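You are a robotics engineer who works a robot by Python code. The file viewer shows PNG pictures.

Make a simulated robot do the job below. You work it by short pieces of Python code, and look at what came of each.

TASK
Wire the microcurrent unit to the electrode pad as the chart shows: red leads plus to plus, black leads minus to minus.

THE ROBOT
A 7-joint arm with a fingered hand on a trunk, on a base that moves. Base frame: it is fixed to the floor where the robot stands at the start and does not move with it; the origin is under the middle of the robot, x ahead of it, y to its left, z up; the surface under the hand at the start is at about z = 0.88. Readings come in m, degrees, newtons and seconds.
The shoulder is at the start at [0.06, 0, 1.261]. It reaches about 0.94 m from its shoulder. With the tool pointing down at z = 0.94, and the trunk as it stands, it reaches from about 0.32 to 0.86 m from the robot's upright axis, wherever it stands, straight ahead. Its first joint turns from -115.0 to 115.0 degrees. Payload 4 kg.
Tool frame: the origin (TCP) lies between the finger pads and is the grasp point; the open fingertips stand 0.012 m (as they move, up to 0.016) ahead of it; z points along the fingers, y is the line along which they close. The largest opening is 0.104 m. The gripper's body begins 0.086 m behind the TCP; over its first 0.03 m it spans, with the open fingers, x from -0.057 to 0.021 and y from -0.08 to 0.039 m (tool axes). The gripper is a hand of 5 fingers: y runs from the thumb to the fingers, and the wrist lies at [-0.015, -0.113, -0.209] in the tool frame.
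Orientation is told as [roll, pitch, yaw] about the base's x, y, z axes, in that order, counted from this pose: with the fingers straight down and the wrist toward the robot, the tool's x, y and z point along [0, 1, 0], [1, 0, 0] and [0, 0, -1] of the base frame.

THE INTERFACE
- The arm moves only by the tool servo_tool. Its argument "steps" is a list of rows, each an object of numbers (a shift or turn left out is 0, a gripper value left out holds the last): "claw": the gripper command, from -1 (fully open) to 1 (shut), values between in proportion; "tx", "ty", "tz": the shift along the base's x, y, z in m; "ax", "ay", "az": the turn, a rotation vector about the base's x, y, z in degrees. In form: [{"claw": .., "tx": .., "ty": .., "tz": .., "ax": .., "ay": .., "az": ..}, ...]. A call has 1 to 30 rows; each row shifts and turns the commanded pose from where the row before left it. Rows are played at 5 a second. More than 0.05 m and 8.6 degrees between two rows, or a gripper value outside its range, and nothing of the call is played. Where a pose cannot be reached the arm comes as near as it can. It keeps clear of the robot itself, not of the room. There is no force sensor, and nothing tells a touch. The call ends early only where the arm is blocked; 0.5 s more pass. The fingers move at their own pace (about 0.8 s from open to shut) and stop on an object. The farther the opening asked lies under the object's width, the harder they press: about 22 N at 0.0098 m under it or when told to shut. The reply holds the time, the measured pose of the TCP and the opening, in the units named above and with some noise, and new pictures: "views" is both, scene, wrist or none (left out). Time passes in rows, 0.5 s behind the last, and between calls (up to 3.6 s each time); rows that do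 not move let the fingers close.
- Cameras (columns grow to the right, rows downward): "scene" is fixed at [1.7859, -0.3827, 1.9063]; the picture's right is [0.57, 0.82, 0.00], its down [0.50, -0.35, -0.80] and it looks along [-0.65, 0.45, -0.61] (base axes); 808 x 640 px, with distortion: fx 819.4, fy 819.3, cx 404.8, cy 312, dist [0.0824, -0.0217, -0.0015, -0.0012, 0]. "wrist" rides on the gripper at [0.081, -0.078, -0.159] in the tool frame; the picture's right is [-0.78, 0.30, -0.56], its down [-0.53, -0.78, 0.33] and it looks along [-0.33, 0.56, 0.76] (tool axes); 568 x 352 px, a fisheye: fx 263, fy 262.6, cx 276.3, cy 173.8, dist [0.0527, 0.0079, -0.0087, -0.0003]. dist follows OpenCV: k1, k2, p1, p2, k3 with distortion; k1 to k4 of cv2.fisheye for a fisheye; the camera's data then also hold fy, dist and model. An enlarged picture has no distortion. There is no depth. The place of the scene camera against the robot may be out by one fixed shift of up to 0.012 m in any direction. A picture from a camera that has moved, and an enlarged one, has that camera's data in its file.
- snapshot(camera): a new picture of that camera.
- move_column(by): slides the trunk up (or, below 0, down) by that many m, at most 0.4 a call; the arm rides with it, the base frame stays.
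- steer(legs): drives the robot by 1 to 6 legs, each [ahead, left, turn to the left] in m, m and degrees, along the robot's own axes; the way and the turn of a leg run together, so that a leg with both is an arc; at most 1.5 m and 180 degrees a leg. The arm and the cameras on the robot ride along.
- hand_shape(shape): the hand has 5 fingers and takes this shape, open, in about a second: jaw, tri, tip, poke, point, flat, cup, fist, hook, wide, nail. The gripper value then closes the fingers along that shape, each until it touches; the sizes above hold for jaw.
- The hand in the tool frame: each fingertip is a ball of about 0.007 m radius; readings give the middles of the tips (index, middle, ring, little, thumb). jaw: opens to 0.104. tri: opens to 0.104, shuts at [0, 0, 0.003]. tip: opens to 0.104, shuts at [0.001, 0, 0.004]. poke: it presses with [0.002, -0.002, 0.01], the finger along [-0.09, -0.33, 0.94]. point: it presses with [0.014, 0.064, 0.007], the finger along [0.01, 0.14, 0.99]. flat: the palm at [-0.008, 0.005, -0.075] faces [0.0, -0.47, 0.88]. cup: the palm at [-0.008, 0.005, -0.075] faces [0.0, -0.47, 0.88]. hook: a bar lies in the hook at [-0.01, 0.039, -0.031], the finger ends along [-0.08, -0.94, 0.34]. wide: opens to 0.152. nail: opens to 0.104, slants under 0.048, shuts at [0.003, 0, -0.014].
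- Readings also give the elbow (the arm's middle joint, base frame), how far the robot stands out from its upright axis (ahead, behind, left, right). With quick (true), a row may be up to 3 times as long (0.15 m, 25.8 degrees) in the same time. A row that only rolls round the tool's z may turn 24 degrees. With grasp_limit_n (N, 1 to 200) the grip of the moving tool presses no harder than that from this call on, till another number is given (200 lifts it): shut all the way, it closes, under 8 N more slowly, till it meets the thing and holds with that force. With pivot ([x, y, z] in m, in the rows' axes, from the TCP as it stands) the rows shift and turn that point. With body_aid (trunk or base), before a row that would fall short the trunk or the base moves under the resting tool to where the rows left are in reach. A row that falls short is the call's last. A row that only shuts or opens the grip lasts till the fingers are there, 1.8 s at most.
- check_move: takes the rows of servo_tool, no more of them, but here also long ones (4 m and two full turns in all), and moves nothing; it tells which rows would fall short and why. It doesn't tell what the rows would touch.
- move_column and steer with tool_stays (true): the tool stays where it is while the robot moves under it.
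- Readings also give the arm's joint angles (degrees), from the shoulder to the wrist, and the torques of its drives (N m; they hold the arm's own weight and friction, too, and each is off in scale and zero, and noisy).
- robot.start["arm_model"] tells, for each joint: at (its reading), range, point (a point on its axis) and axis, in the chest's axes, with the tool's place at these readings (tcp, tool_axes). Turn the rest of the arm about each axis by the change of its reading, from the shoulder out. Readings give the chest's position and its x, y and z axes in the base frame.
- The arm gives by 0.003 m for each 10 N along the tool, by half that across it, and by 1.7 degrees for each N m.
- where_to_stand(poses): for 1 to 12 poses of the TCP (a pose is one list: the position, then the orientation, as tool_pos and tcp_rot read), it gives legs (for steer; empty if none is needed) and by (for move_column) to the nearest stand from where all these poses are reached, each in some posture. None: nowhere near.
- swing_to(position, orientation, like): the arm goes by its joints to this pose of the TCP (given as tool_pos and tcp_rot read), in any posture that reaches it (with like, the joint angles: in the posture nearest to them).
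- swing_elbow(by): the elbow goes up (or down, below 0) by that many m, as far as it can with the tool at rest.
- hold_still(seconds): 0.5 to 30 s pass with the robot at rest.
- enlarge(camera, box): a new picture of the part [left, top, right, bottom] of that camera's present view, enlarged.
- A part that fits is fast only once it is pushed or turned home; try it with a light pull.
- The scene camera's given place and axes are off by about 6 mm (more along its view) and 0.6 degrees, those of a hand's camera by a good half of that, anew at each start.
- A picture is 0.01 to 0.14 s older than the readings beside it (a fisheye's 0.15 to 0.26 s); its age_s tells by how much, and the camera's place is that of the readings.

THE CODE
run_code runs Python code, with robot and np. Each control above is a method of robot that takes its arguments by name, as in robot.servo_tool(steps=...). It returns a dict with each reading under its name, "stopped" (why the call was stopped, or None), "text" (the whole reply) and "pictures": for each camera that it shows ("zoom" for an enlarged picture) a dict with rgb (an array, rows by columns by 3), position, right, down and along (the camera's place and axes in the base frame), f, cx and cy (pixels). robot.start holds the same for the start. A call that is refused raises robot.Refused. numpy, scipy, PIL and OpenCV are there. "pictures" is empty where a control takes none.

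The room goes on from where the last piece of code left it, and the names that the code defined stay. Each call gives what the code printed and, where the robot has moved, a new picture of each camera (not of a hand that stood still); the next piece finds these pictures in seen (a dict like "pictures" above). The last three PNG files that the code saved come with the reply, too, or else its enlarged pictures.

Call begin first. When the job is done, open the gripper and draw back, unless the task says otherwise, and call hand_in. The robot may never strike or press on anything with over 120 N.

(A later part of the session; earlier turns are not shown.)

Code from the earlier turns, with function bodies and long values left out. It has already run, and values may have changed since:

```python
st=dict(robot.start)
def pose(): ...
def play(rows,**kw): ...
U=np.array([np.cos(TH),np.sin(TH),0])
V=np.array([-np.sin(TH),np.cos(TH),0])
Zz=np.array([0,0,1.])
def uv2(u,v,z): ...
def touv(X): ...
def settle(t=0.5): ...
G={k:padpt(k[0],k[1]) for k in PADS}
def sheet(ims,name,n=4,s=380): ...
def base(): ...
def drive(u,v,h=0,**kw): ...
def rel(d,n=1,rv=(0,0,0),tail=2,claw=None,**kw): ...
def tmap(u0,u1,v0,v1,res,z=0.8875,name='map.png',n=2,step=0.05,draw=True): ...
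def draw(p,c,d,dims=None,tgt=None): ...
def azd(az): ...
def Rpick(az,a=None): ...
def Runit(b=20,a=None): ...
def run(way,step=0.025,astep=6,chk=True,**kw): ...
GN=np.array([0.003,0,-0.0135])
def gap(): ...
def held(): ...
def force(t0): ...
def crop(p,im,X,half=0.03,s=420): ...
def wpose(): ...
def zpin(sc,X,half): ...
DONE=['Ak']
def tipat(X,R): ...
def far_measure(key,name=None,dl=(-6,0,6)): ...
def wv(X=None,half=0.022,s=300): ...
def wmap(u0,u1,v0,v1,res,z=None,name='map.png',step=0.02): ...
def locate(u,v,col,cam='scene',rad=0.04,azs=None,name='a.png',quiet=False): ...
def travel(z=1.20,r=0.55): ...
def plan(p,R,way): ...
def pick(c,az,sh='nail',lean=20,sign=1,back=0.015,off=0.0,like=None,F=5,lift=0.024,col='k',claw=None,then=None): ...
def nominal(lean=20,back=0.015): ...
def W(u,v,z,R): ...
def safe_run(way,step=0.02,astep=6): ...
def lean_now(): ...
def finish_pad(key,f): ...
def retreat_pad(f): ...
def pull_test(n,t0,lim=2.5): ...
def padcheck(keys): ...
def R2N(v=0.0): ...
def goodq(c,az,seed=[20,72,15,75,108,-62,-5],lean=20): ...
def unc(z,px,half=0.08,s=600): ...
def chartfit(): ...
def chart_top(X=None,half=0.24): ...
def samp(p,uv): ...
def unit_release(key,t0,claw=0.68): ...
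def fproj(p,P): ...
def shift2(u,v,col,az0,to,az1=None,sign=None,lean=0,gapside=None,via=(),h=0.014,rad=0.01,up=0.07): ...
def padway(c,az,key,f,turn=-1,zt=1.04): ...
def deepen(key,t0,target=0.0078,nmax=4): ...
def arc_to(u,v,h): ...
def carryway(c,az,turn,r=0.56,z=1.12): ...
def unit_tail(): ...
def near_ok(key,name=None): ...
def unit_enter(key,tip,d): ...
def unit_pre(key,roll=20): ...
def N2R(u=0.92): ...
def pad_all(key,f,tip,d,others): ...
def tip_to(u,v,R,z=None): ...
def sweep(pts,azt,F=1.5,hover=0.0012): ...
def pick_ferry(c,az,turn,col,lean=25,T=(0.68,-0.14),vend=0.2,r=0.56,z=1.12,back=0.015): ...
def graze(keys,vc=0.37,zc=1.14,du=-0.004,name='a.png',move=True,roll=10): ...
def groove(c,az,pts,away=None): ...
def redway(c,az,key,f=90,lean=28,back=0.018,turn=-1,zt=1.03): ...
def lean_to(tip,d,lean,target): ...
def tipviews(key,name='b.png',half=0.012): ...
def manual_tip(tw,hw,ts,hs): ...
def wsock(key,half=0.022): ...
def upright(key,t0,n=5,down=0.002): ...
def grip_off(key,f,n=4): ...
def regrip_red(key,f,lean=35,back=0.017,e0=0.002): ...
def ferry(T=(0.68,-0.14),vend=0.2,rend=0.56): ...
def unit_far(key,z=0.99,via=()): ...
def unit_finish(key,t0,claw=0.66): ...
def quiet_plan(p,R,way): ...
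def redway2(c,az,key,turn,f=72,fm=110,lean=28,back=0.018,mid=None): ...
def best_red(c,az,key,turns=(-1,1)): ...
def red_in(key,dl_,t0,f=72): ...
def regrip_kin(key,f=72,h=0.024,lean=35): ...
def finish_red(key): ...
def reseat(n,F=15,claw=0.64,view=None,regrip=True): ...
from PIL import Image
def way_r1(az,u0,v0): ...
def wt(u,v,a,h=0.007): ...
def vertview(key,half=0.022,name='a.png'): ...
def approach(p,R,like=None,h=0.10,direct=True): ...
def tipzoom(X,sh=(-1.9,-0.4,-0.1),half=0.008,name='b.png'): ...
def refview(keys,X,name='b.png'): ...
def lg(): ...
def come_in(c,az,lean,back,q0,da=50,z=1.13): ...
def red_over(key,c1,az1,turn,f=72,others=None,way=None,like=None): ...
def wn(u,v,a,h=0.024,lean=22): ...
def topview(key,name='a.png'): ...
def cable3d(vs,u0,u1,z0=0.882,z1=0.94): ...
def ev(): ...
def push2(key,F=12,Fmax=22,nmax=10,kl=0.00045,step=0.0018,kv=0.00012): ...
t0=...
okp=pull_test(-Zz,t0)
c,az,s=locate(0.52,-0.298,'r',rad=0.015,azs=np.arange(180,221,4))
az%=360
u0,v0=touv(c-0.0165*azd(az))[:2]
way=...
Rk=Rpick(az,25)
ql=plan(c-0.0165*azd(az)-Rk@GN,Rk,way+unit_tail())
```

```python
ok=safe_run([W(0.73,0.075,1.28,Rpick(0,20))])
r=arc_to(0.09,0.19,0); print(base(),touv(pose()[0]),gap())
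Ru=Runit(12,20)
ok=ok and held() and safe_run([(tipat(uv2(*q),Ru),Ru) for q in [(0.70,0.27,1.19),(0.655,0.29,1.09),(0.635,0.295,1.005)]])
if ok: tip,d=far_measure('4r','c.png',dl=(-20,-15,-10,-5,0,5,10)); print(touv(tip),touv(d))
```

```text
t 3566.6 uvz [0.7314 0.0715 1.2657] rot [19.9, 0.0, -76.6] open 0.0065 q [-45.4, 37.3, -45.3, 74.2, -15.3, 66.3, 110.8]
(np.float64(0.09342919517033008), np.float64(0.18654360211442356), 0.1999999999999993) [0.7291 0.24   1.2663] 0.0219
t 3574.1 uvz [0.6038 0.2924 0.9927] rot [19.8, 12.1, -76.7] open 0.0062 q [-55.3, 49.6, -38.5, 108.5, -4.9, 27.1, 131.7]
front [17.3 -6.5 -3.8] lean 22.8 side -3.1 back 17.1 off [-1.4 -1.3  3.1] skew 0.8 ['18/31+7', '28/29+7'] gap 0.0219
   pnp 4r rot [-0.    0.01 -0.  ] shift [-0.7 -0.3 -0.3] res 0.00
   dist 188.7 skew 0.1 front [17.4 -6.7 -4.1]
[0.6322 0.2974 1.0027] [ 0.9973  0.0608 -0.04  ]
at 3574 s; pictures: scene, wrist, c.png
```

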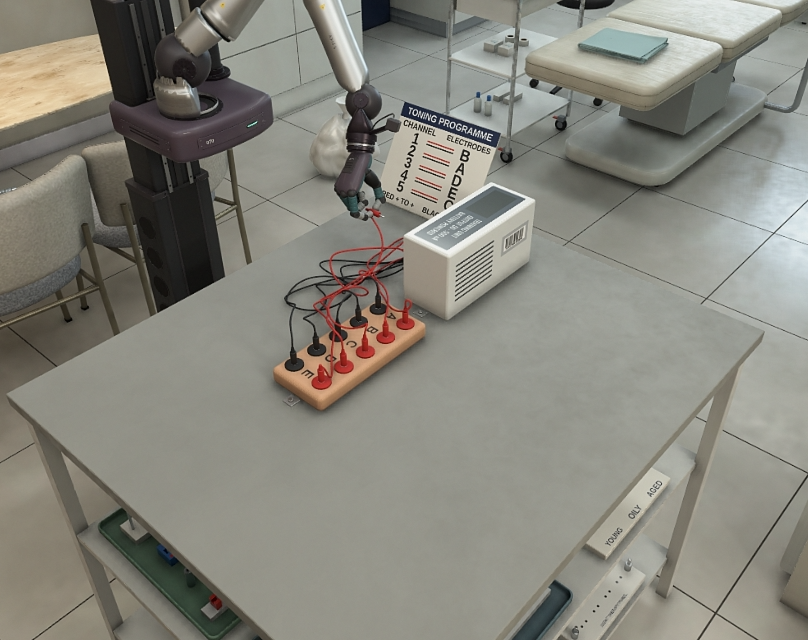

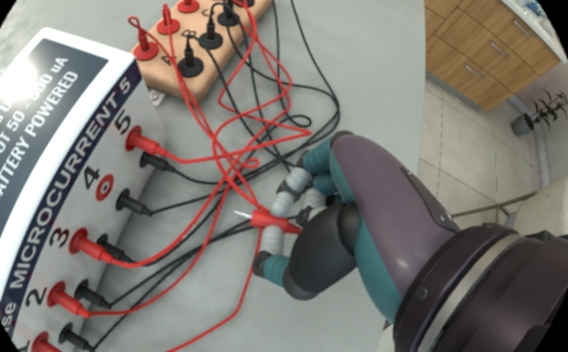

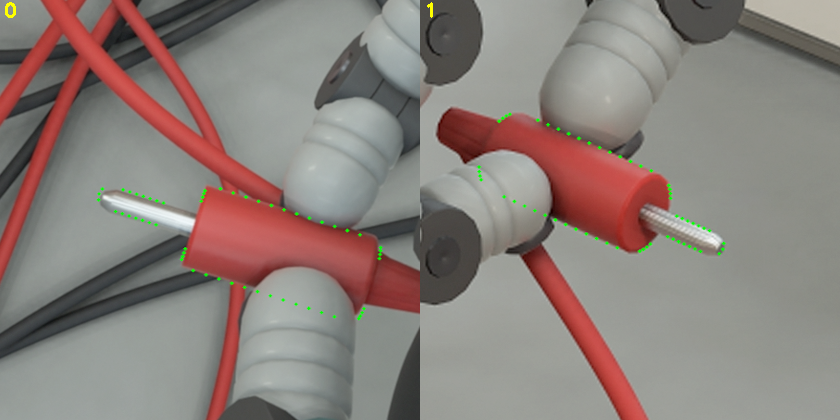

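```python
tip,d=unit_pre('4r',roll=2); print(None if tip is None else (touv(tip-G['4r'])*1000, touv(d)), gap())
g=G['4r']; refview(['4k'],g-0.038*U,name='a.png')
```

```text
t 3577.9 uvz [0.6715 0.3134 0.9567] rot [24.5, 2.1, -80.2] open 0.0062 q [-57.0, 66.8, -41.8, 89.1, -4.9, 38.3, 141.7]
   pnp 4r rot [-0.    0.    0.01] shift [-1.3  0.8 -0.6] res 0.00
   tip-socket uvz mm [-46.2  -0.5  -0.7] axis [ 1.    -0.005  0.029] ['21/30+1'] gap 0.0219
   pnp 4r rot [-0.  0. -0.] shift [-1.5 -0.1 -0.2] res 0.00
   tip-socket uvz mm [-39.3   0.9   1. ] axis [1.    0.012 0.022] ['21/28+7'] gap 0.0219
(array([-39.3051,   0.8512,   1.0177]), array([0.9997, 0.0124, 0.0223])) 0.0219
4k apparent v offset, width [[0.2, 12.2], [0.2, 12.2], [0.25, 12.3]]
[[-17.9574  -6.1543   0.6631]
 [ -5.5285  16.7925  -6.953 ]]
at 3579 s; pictures: scene, wrist, b.png, a.png
```

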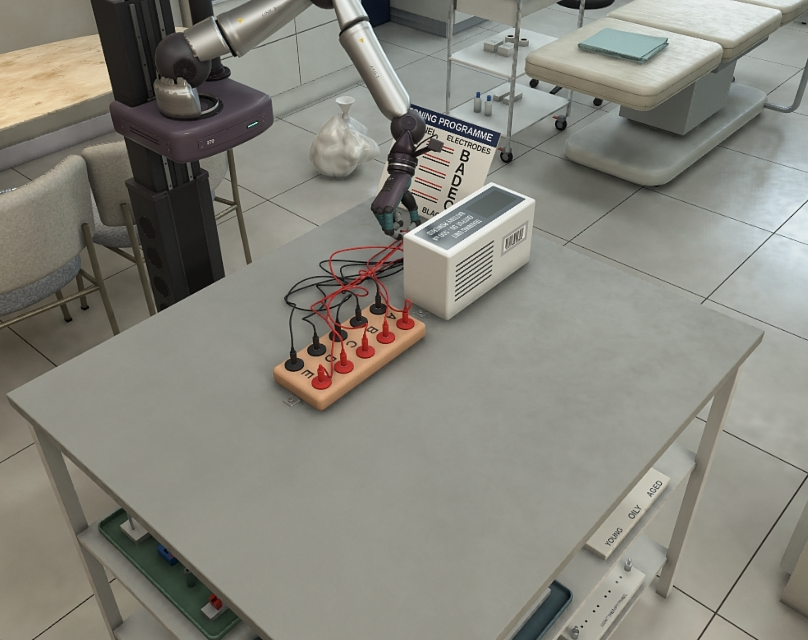

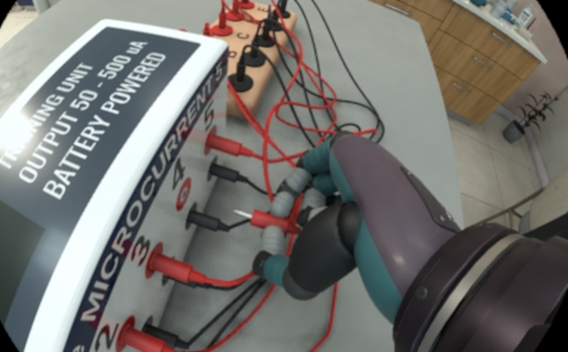

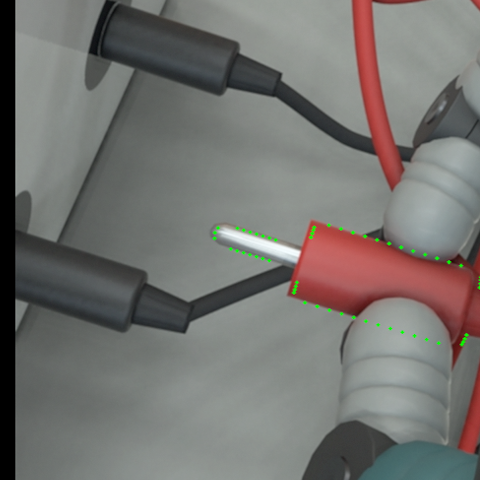

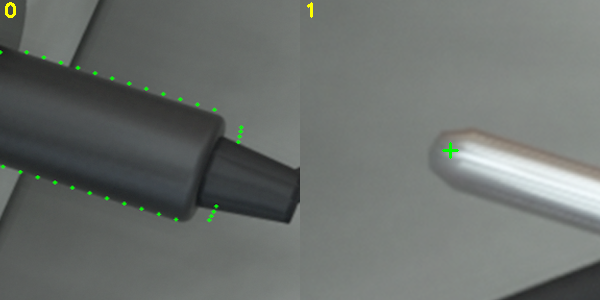

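```python
t0=unit_enter('4r',tip,d); print(gap())
```

```text
pnp 4r rot [ 0.   -0.   -0.01] shift [-1.7 -0.7 -0.1] res 0.00
   tip-socket uvz mm [-36.   -0.2  -1.1] axis [1.    0.009 0.024] ['24/31+7'] gap 0.0219
   pnp 4r rot [-0.    0.    0.01] shift [-0.8  0.7 -0.4] res 0.00
   tip-socket uvz mm [-31.    0.2   0.6] axis [ 1.    -0.     0.026] ['19/30+7'] gap 0.0219
   pnp 4r rot [-0.  0.  0.] shift [-1.4  0.1 -0.2] res 0.00
   tip-socket uvz mm [-25.4  -0.4   1.1] axis [ 0.999 -0.019  0.034] ['24/30+0'] gap 0.0219
   pnp 4r rot [-0.  0.  0.] shift [-1.6  0.5 -0.4] res 0.00
   tip-socket uvz mm [-20.2  -0.6   0.1] axis [ 0.999 -0.032  0.038] ['22/28+0'] gap 0.0219
[(-1.5, [0.8, 0.0, -0.6], 21.9), (0.0, [1.5, -0.3, -1.6], 21.9), (1.5, [0.9, -0.3, -0.7], 21.9), (3.0, [-0.3, -0.1, -0.6], 21.9), (4.5, [-2.0, -0.4, -0.4], 21.9), (6.0, [-3.6, 0.1, 0.1], 21.2)]
0.0212
at 3588 s; pictures: scene, wrist, a.png
```

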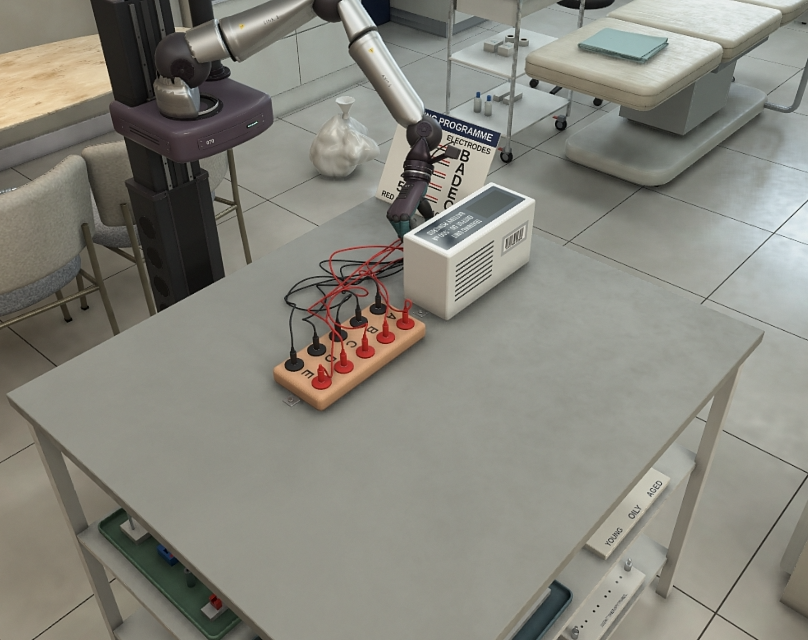

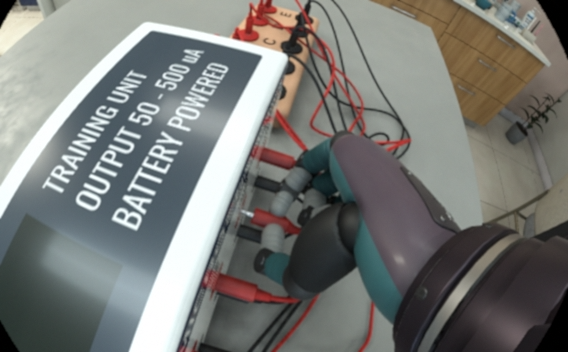

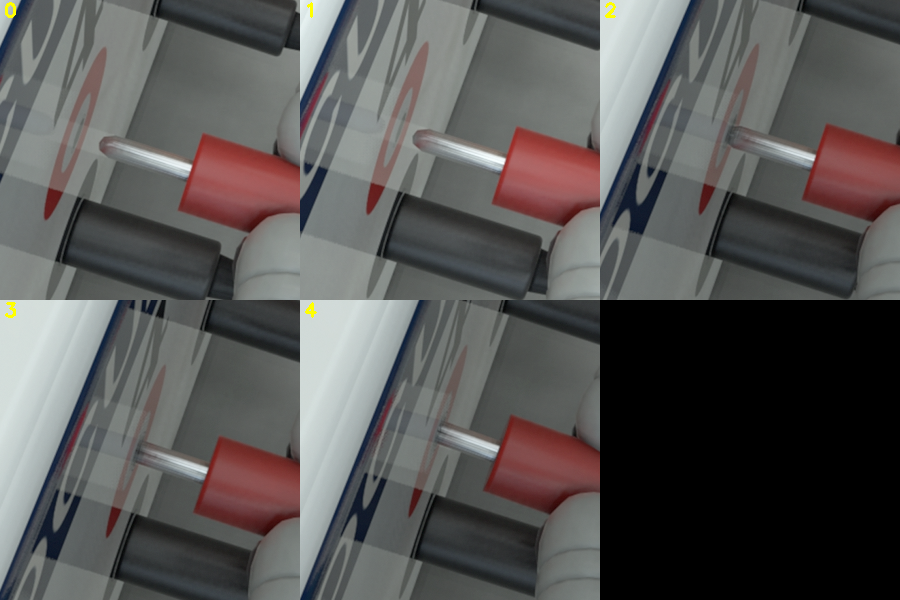

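```python
for i in range(3):
    rel(0.001*U,1,tail=1); f=touv(force(t0)); print(f.round(1),gap())
    if -f[0]>5 or gap()<0.0198: break
o=grip_off('4r',0,4); X=g-0.015*U
sc=wpose(); z=zpin(sc,X,0.04); sheet([crop(z,draw(z,g-0.007*U,U),X,0.028,450)],'c.png',n=1,s=450)
```

```text
[-3.6  0.3  1. ] 0.0216
[-2.4  0.2  0. ] 0.0216
[-5.5  0.9  1.3] 0.0216
grip centre: along f -22.1, left -0.4, up 1.0 mm
at 3592 s; pictures: scene, wrist, c.png
```

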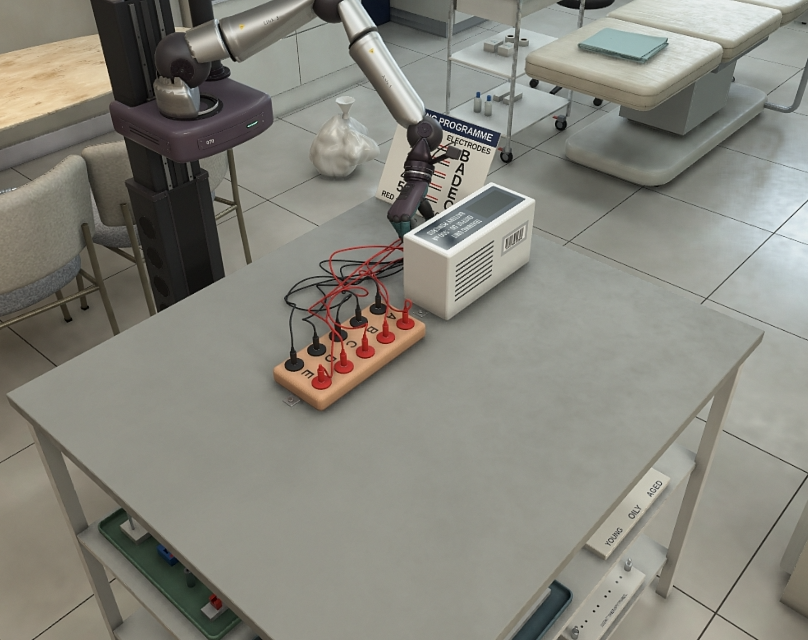

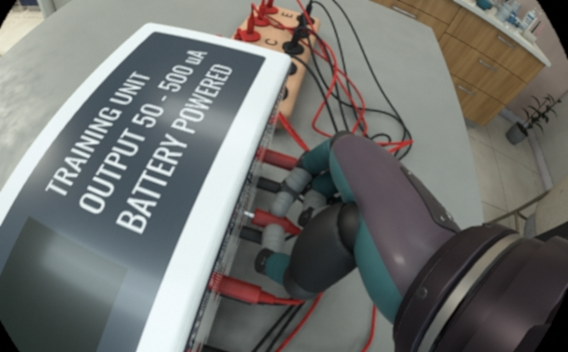

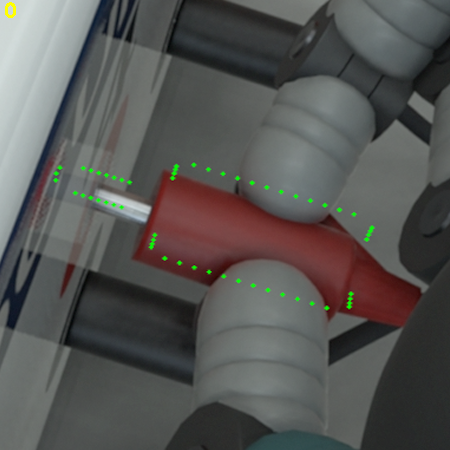

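```python
play([{'claw':0.70},{},{}]); rel(-0.0042*U-0.001*Zz,2); play([{'claw':1.0},{},{}],grasp_limit_n=5); o=grip_off('4r',0,4); print(gap())
nominal(24,0.017)
sc=wpose(); z=zpin(sc,X,0.04); sheet([crop(z,draw(z,g-0.007*U,U),X,0.028,450)],'c.png',n=1,s=450)
if held() and abs(o[2])<0.0025:
    t0=np.array(st['joint torques']); print(unit_finish('4r',t0,claw=0.70)); print(DONE)
```

```text
grip centre: along f -24.2, left -1.6, up 0.6 mm
0.0216
push [(0.5, 3.4, 20.5), (0.5, 7.3, 19.6), (1.1, 10.8, 20.0), (1.7, 12.9, 20.0), (3.6, 15.3, 20.5), (5.2, 17.1, 20.5), (5.2, 19.0, 20.2), (6.0, 20.6, 20.2), (7.7, 21.5, 21.0)]
[-21.5   1.6   4.3]
pull [(0.4, 17.5), (0.2, 14.6), (-0.4, 10.4), (-1.3, 10.3), (-1.7, 6.3), (-1.8, 4.1), (0.3, 0.9), (0.0, -0.5), (-2.2, -3.8)] gap 0.0214
   pnp: no rings
4r shoulder gap 5.1 mm miss 0.9 ['35/40+1']
(np.True_, 5.094566975728212)
['Ak', '2k', 'Bk', '1k', 'Ck', '5k', 'Dk', '3k', 'Ek', '4k', 'Ar', '2r', 'Br', '1r', 'Cr', '5r', 'Dr', '3r', 'Er']
at 3614 s; pictures: scene, wrist, c.png, b.png, a.png
```

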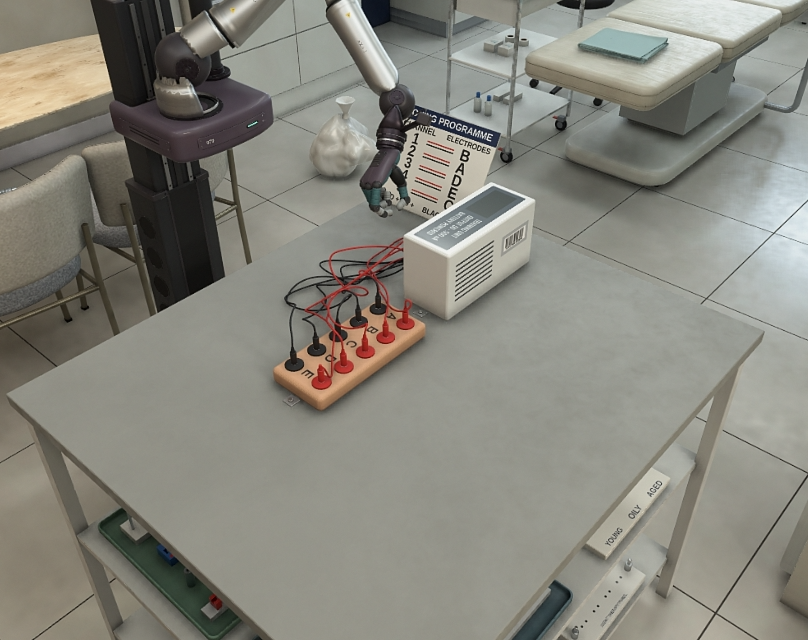

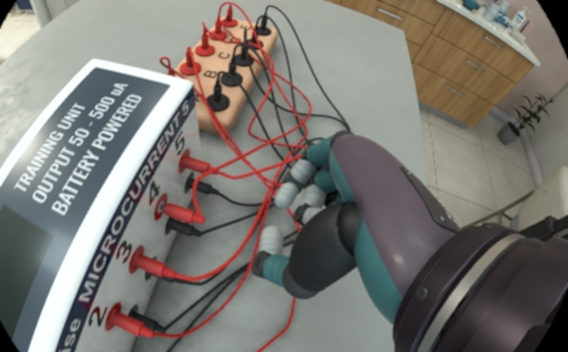

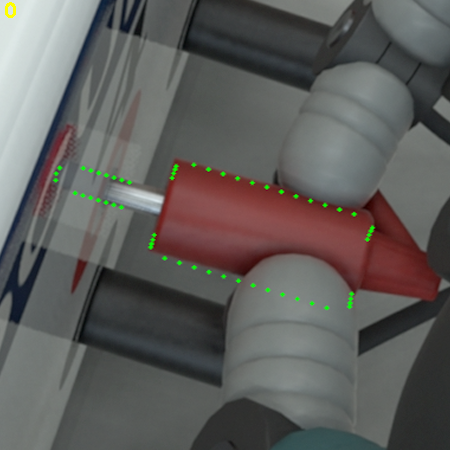

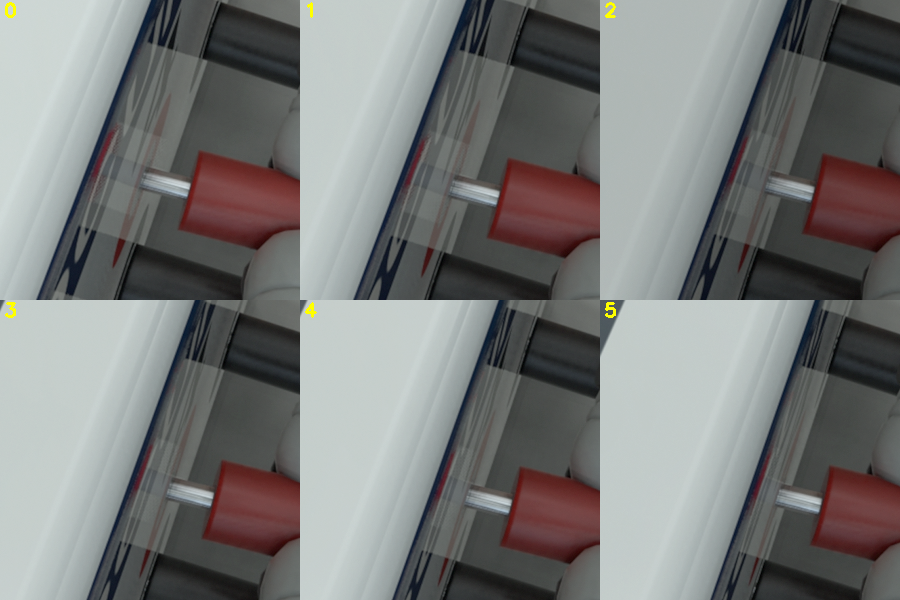

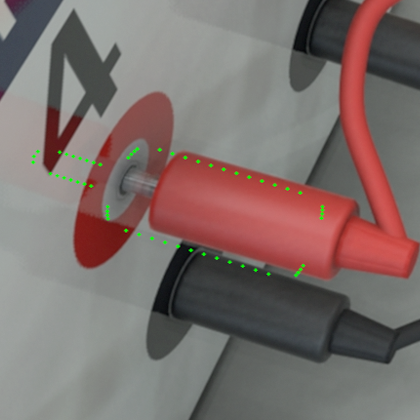

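```python
rel(0.062*U-0.02*Zz,4); rel(0.012*U-0.018*Zz,3); o=grip_off('4r',0,3)
rel((-0.0235-o@U)*U+(0.001-o[2])*Zz+(-0.002-o@V)*V,3); o=grip_off('4r',0,3)
sc=wpose(); z=zpin(sc,X,0.04); ims=[crop(z,draw(z,g-0.005*U,U),X,0.028,450)]
tA=np.array(st['joint torques']); play([{'claw':1.0},{},{}],grasp_limit_n=5); o=grip_off('4r',0,4); print(gap(),touv(force(tA)).round(1))
sc=wpose(); z=zpin(sc,X,0.04); ims.append(crop(z,draw(z,g-0.005*U,U),X,0.028,450)); sheet(ims,'c.png',n=2,s=450)
```

```text
grip centre: along f -26.2, left -3.8, up 12.1 mm
grip centre: along f -21.9, left -3.3, up 1.4 mm
grip centre: along f -21.0, left -1.3, up 2.5 mm
0.0211 [-0.1  0.   0. ]
at 3624 s; pictures: scene, wrist, c.png
```

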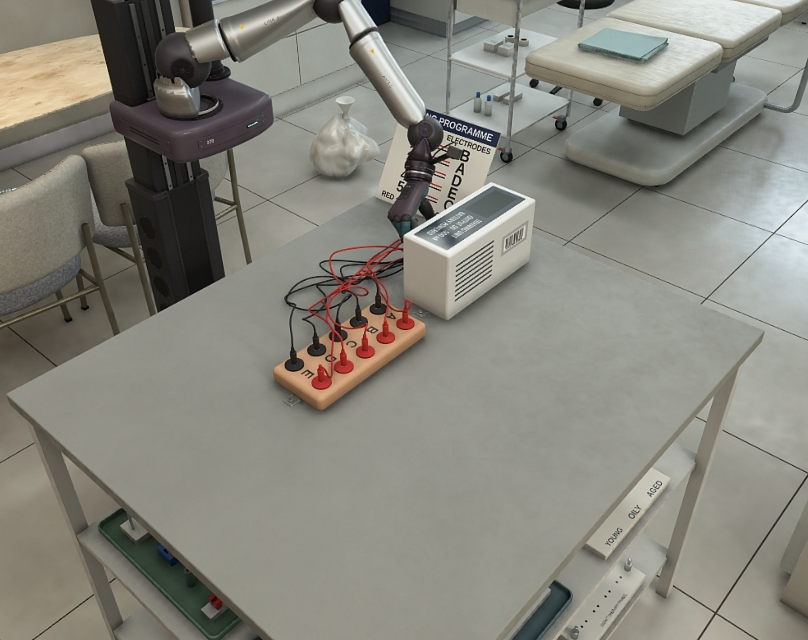

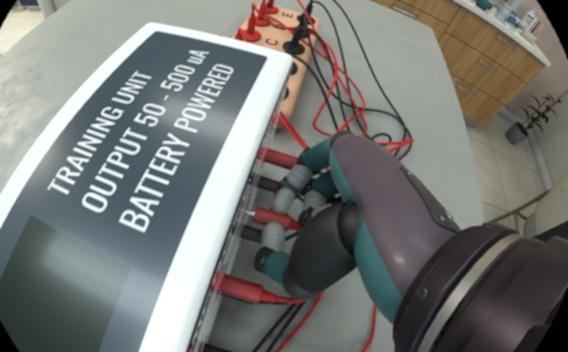

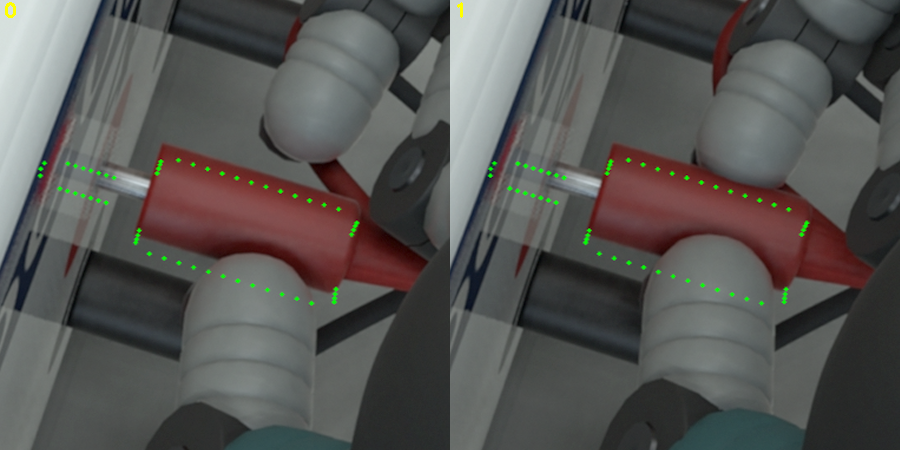

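```python
play([{'claw':0.70},{},{}]); rel(-0.002*U-0.002*Zz+0.0006*V,2); play([{'claw':1.0},{},{}],grasp_limit_n=5); o=grip_off('4r',0,4); print(gap())
def push3(key,F=14,Fmax=22,nmax=12,kv=0.00045,kz=0.0003,step=0.0018):
    t0=np.array(st['joint torques']); ims=[]; log=[]; p0=pose()[0]; X=G[key]-0.012*U
    def vw(): z=zpin(wpose(),X,0.03); return crop(z,z['rgb'],X,0.024,300)
    play([{'claw':1.0},{},{}],grasp_limit_n=F); fl=force(t0); ims.append(vw()); fm=0; snap_=False
    for i in range(nmax):
        rel(step*U+np.clip((fl@V)*kv,-0.0009,0.0009)*V+np.clip(fl[2]*kz,-0.0009,0.0009)*Zz,1,tail=1); fl=force(t0); f=-fl@U
        log.append((round(float((pose()[0]-p0)@U*1000),1),touv(fl).round(1).tolist(),round(gap()*1000,1))); ims.append(vw())
        if not held() or f>Fmax: break
        if snap_ and f>15: break
        if fm>5.5 and f<fm-2: snap_=True; log.append('snap')
        fm=max(fm,f)
    print(log); sheet(ims[-6:] if len(ims)>6 else ims,'a.png',n=3,s=300); return t0
if held() and abs(o[2])<0.0022: t0=push3('4r')
```

```text
grip centre: along f -23.2, left -1.8, up 0.1 mm
0.0213
[(0.5, [-4.4, 0.0, 1.5], 20.9), (0.6, [-7.0, -0.2, 2.0], 21.6), (2.0, [-7.5, -0.2, 0.4], 21.6), (4.1, [-11.3, 0.2, 2.4], 20.7), (3.3, [-10.4, -0.2, -0.3], 20.7), (7.0, [-9.0, -0.4, -0.2], 20.7), 'snap', (7.5, [-13.0, 0.2, 1.2], 20.7), (7.0, [-14.8, -0.4, 1.4], 20.7), (8.9, [-17.7, 0.5, 0.9], 21.5)]
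at 3636 s; pictures: scene, wrist, a.png
```

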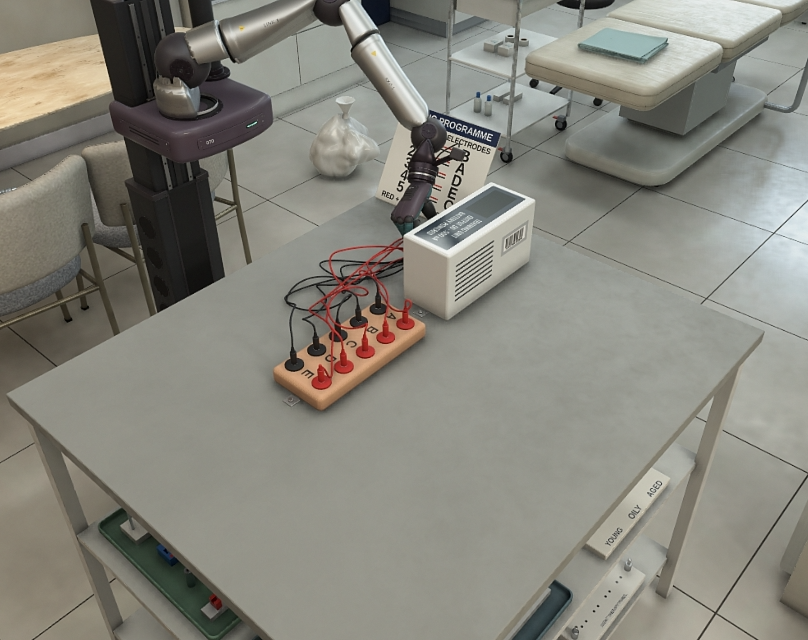

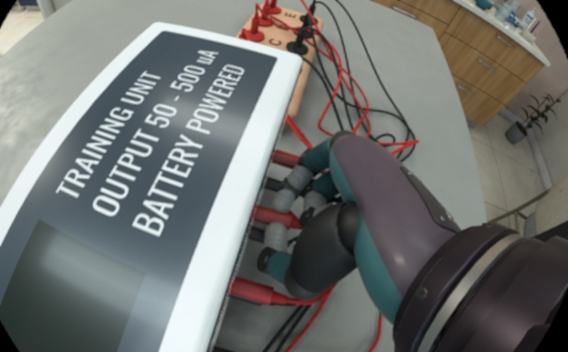

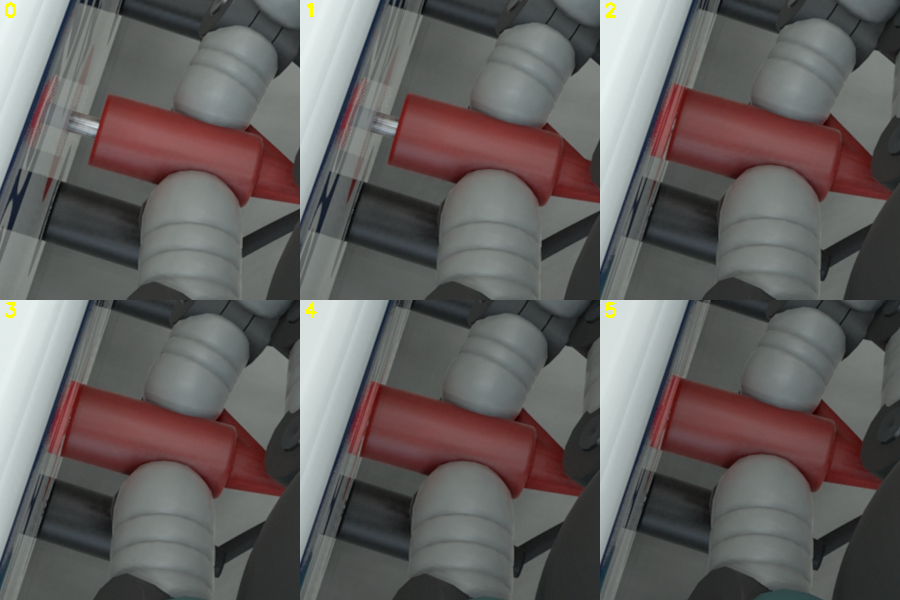

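```python
okp,g_=unit_release('4r',t0,claw=0.70); print(okp,g_); DONE.append('4r')
rel(0.05*Zz,3); graze(['1r','2r','3r','4r','5r'],vc=0.38,zc=1.19,du=-0.006,name='b.png')
graze(['1k','2k','3k','4k','5k'],move=False,name='c.png')
```

```text
pull [(0.0, 14.3), (-0.4, 10.7), (-0.7, 7.2), (-1.1, 4.9), (-1.4, 1.9), (-1.6, 1.6), (-1.8, 0.4), (-0.9, -3.2)] gap 0.0215
   pnp: no rings
4r shoulder gap -1.6 mm miss 1.2 ['28/40+0']
True -1.639187126373858
t 3647.8 uvz [0.6931 0.3362 1.0057] rot [12.1, 9.8, -76.5] open 0.0163 q [-45.4, 57.2, -33.5, 81.0, -2.0, 49.4, 121.6]
cam [0.739  0.3838 1.1959]
cam [0.739  0.3838 1.1959]
at 3648 s; pictures: scene, wrist, a.png, b.png, c.png
```

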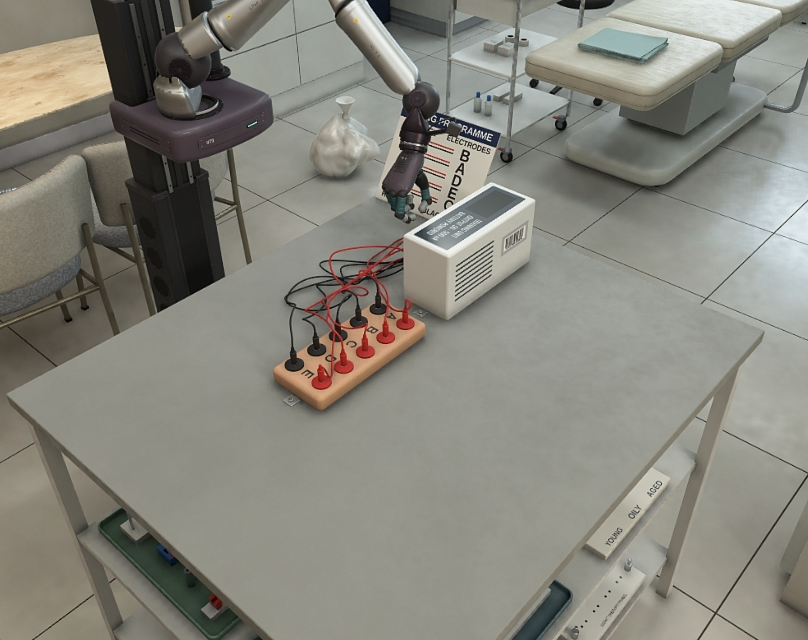

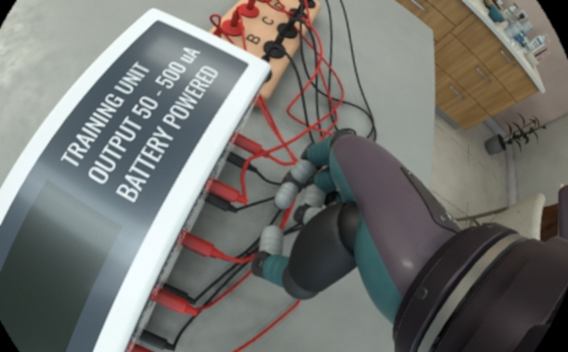

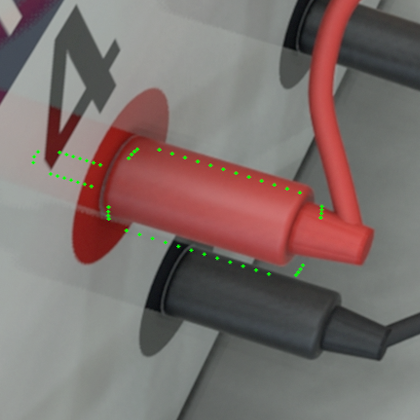

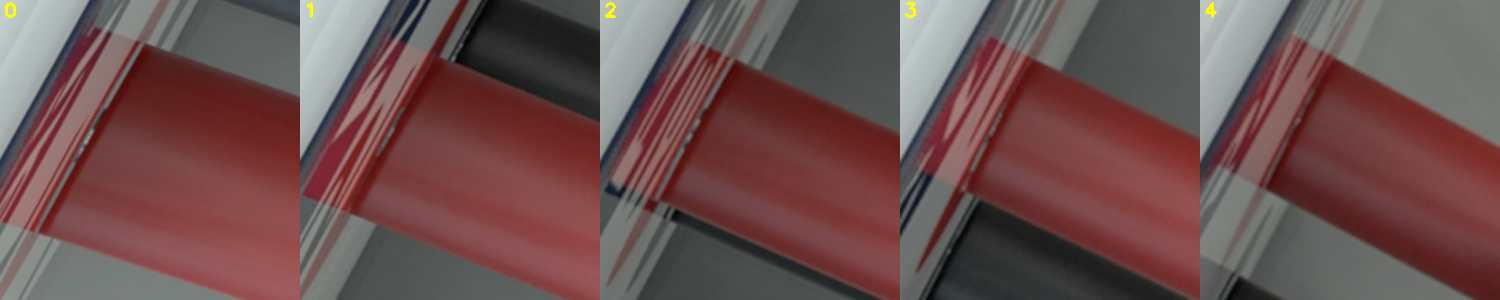

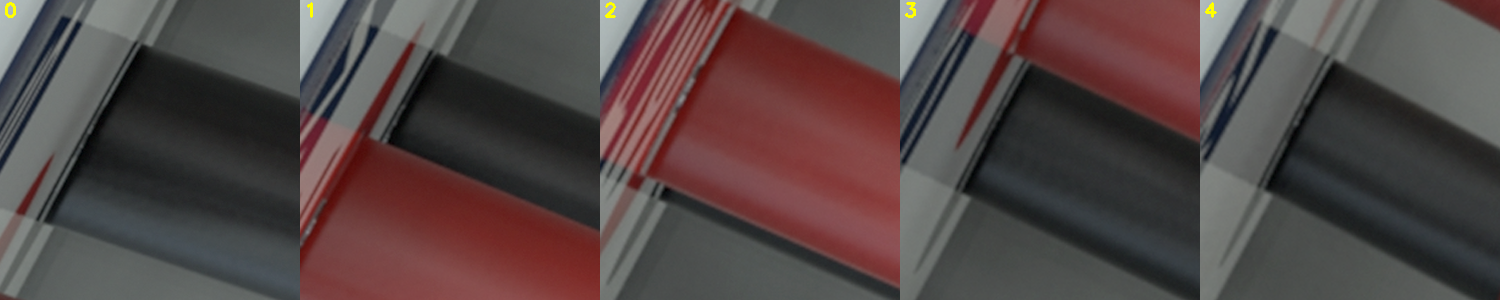

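```python
def unit_reseat(key,roll=2):
    g=G[key]; R=Runit(roll,24); gq=np.array([0.003,-0.001,-0.0145]); pg=g-0.0185*U-R@gq
    play([{'claw':0.69},{},{}])
    if not run([(pg-0.06*U+0.06*Zz,R),(pg-0.012*U+0.03*Zz,R),(pg+0.012*Zz,R)],step=0.015): return
    o=grip_off(key,0,2); rel((-0.0195-o@U)*U+(0.0-o[2])*Zz+(-0.002-o@V)*V,3)
    tA=np.array(st['joint torques']); play([{'claw':1.0},{},{}],grasp_limit_n=5); o=grip_off(key,0,3); print(gap(),touv(force(tA)).round(1))
    if not held() or abs(o[2])>0.003: play([{'claw':0.69},{},{}]); print('bad grip')
    else:
        t0=push3(key,Fmax=16,nmax=7); f=-force(t0)@U
        for i in range(10):
            if f<3: break
            rel(-0.0014*U,1,tail=1); f=-force(t0)@U
        play([{'claw':0.69},{},{}])
    rel(0.03*Zz-0.012*U,4); rel(0.03*Zz-0.05*U-(0.02*V if key[0]=='1' else 0*V),4)
rel(0.03*Zz-0.05*U,3); drive(0.09,0.27,0)
unit_reseat('3r')
```

```text
base [0.083 0.275 0.2  ] out [0.566, 0.276, 0.287, 0.276]
t 3654.0 uvz [0.7307 0.3709 0.9657] rot [23.8, 2.1, -76.6] open 0.0163 q [-48.2, 68.4, -41.5, 80.7, -5.2, 38.0, 132.9]
grip centre: along f -19.1, left -0.6, up 11.5 mm
grip centre: along f -18.6, left -1.5, up 0.8 mm
0.0212 [ 0.  -0.3 -0.7]
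[(0.5, [-3.7, 0.3, 2.2], 20.4), (1.2, [-7.4, 0.3, 2.1], 21.3), (1.3, [-10.9, -0.0, 2.3], 21.3), (1.8, [-13.3, 0.2, 2.3], 20.5), (2.6, [-16.2, 0.7, 2.2], 20.5)]
at 3670 s; pictures: scene, wrist, a.png
```

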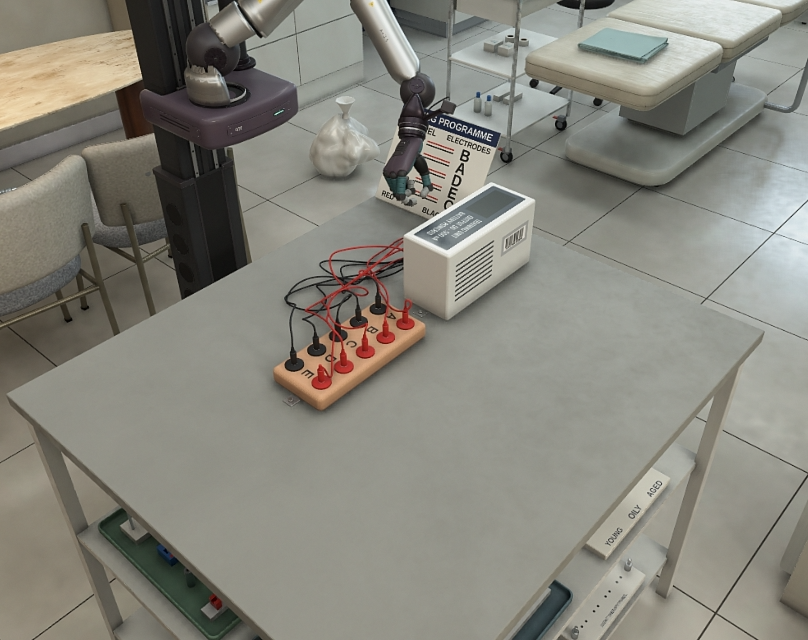

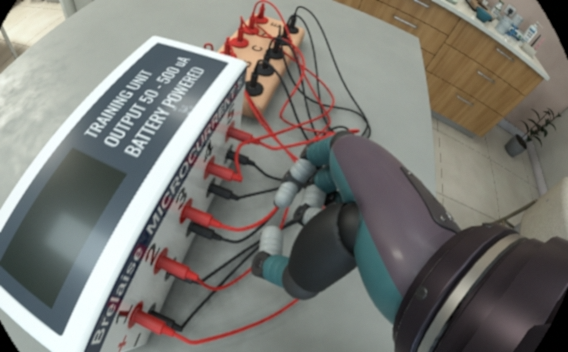

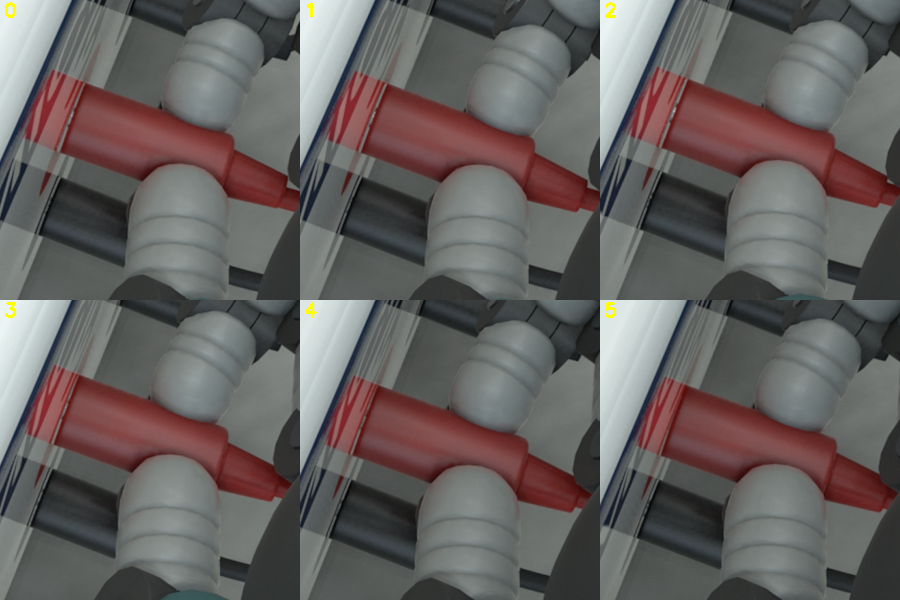

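```python
unit_reseat('1r',roll=4)
rel(0.03*Zz-0.05*V,3); graze(['1r','2r','3r','4r','5r'],vc=0.38,zc=1.19,du=-0.006,name='b.png')
graze(['1k','2k','3k','4k','5k'],vc=0.42,zc=1.19,du=-0.006,name='c.png')
```

```text
t 3673.8 uvz [0.7328 0.4766 0.967 ] rot [24.4, 3.7, -76.2] open 0.0164 q [-53.5, 71.8, -40.5, 68.8, -2.2, 49.4, 137.4]
grip centre: along f -18.6, left 0.2, up 13.0 mm
grip centre: along f -17.9, left 0.6, up 0.1 mm
0.0233 [-0.5 -0.7 -0.4]
[(0.5, [-3.6, 0.2, 0.9], 20.4), (-0.0, [-7.2, 0.2, 1.8], 20.0), (0.5, [-9.7, -0.0, 1.5], 20.0), (1.6, [-13.8, -0.1, 1.7], 19.3), (2.1, [-17.0, 1.1, -0.1], 19.1)]
t 3693.3 uvz [0.6956 0.3323 1.0062] rot [12.0, 10.4, -76.3] open 0.0167 q [-37.6, 54.2, -33.8, 87.1, -2.8, 41.8, 113.7]
cam [0.7405 0.3793 1.1972]
t 3695.0 uvz [0.6958 0.3729 1.0071] rot [11.7, 9.5, -76.6] open 0.0167 q [-41.6, 56.0, -34.3, 83.6, -2.2, 46.4, 117.3]
cam [0.7439 0.4207 1.1959]
at 3695 s; pictures: scene, wrist, a.png, b.png, c.png
```

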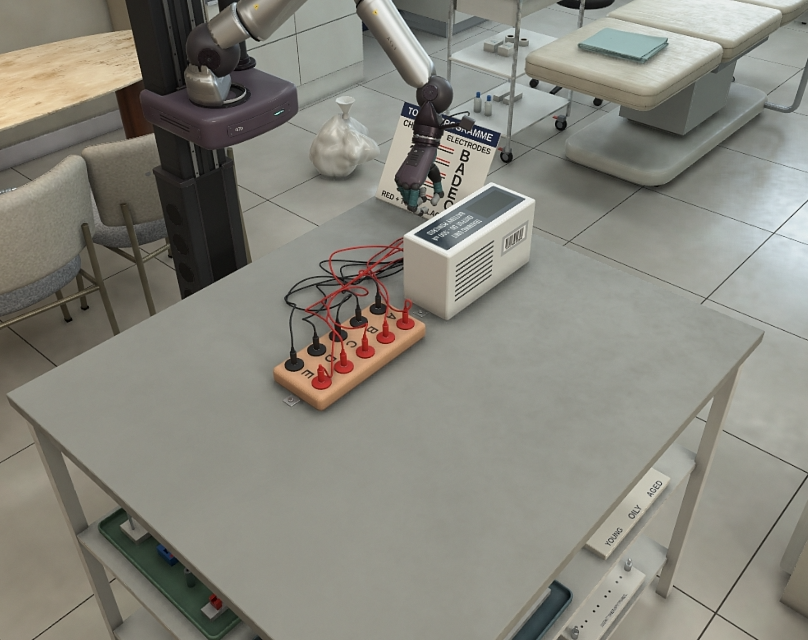

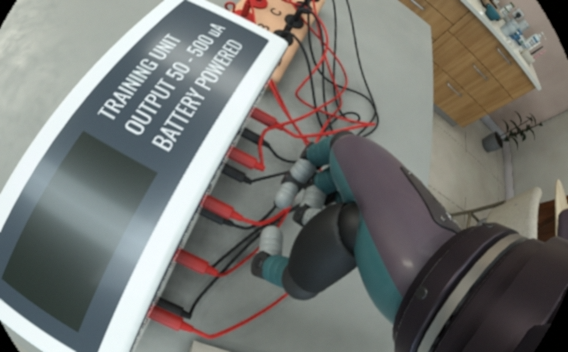

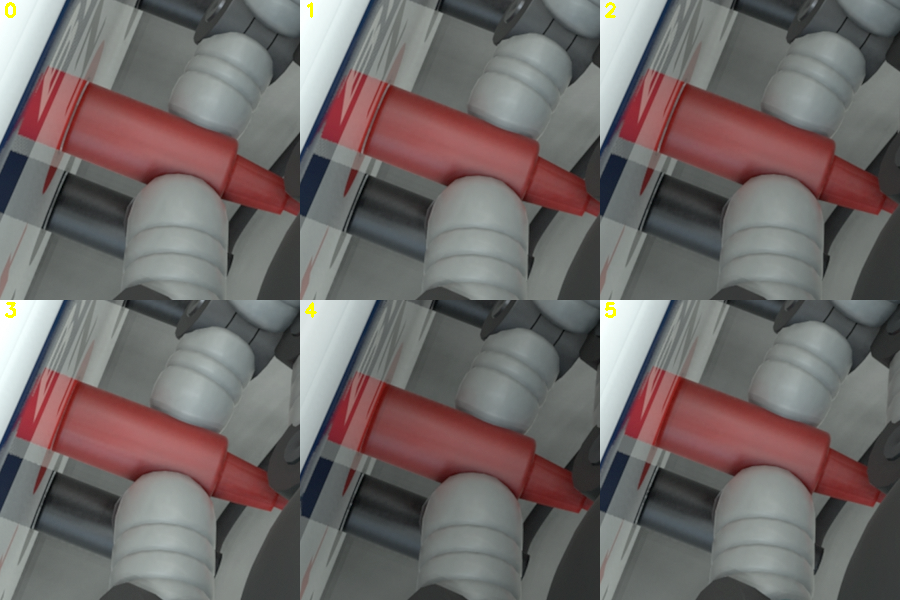

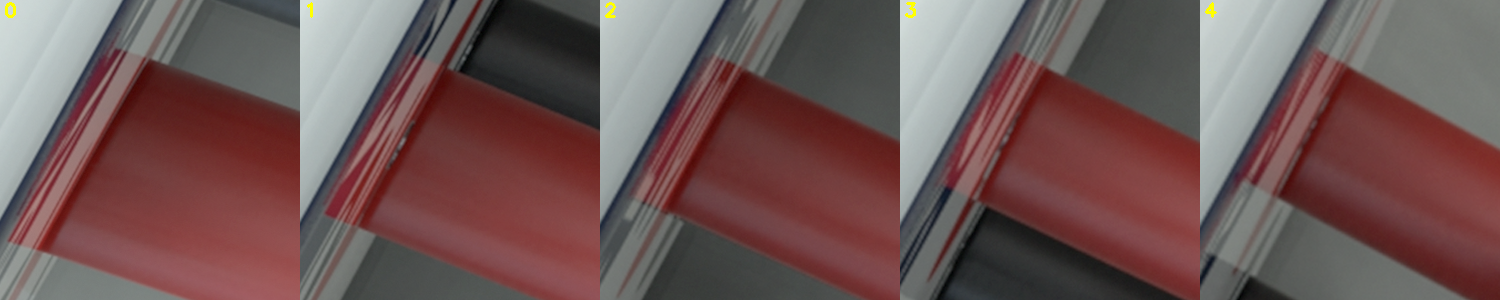

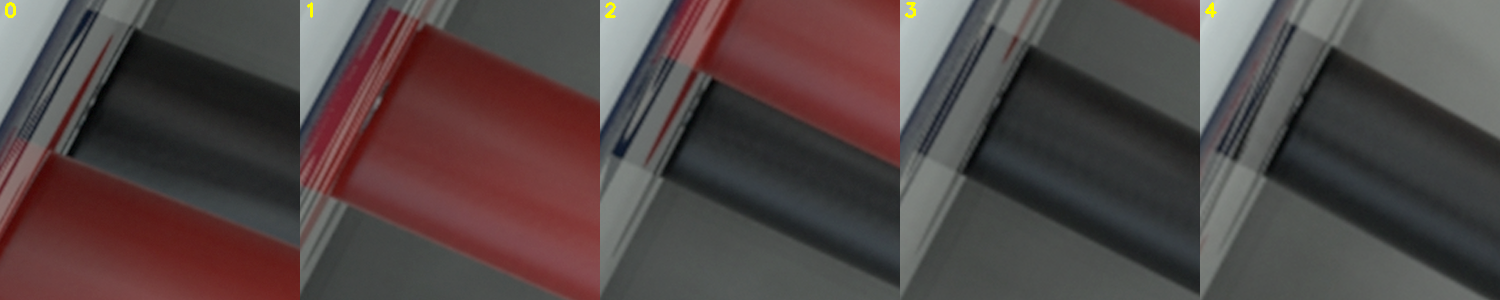

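```python
Rv=Runit(20,35); cam=Rv@np.array([0.081,-0.078,-0.159])
run([(uv2(0.60,0.30,1.08),Runit(15,25)),(uv2(0.60,0.36,1.27)-cam,Rv)],step=0.03); settle()
wmap(0.42,0.78,0.10,0.60,0.0006)
```

```text
t 3697.1 uvz [0.6235 0.3479 1.0758] rot [35.2, 20.0, -76.3] open 0.0168 q [-60.5, 39.4, -50.2, 116.9, -1.7, 15.7, 132.0]
at 3698 s; pictures: scene, wrist, map.png
```

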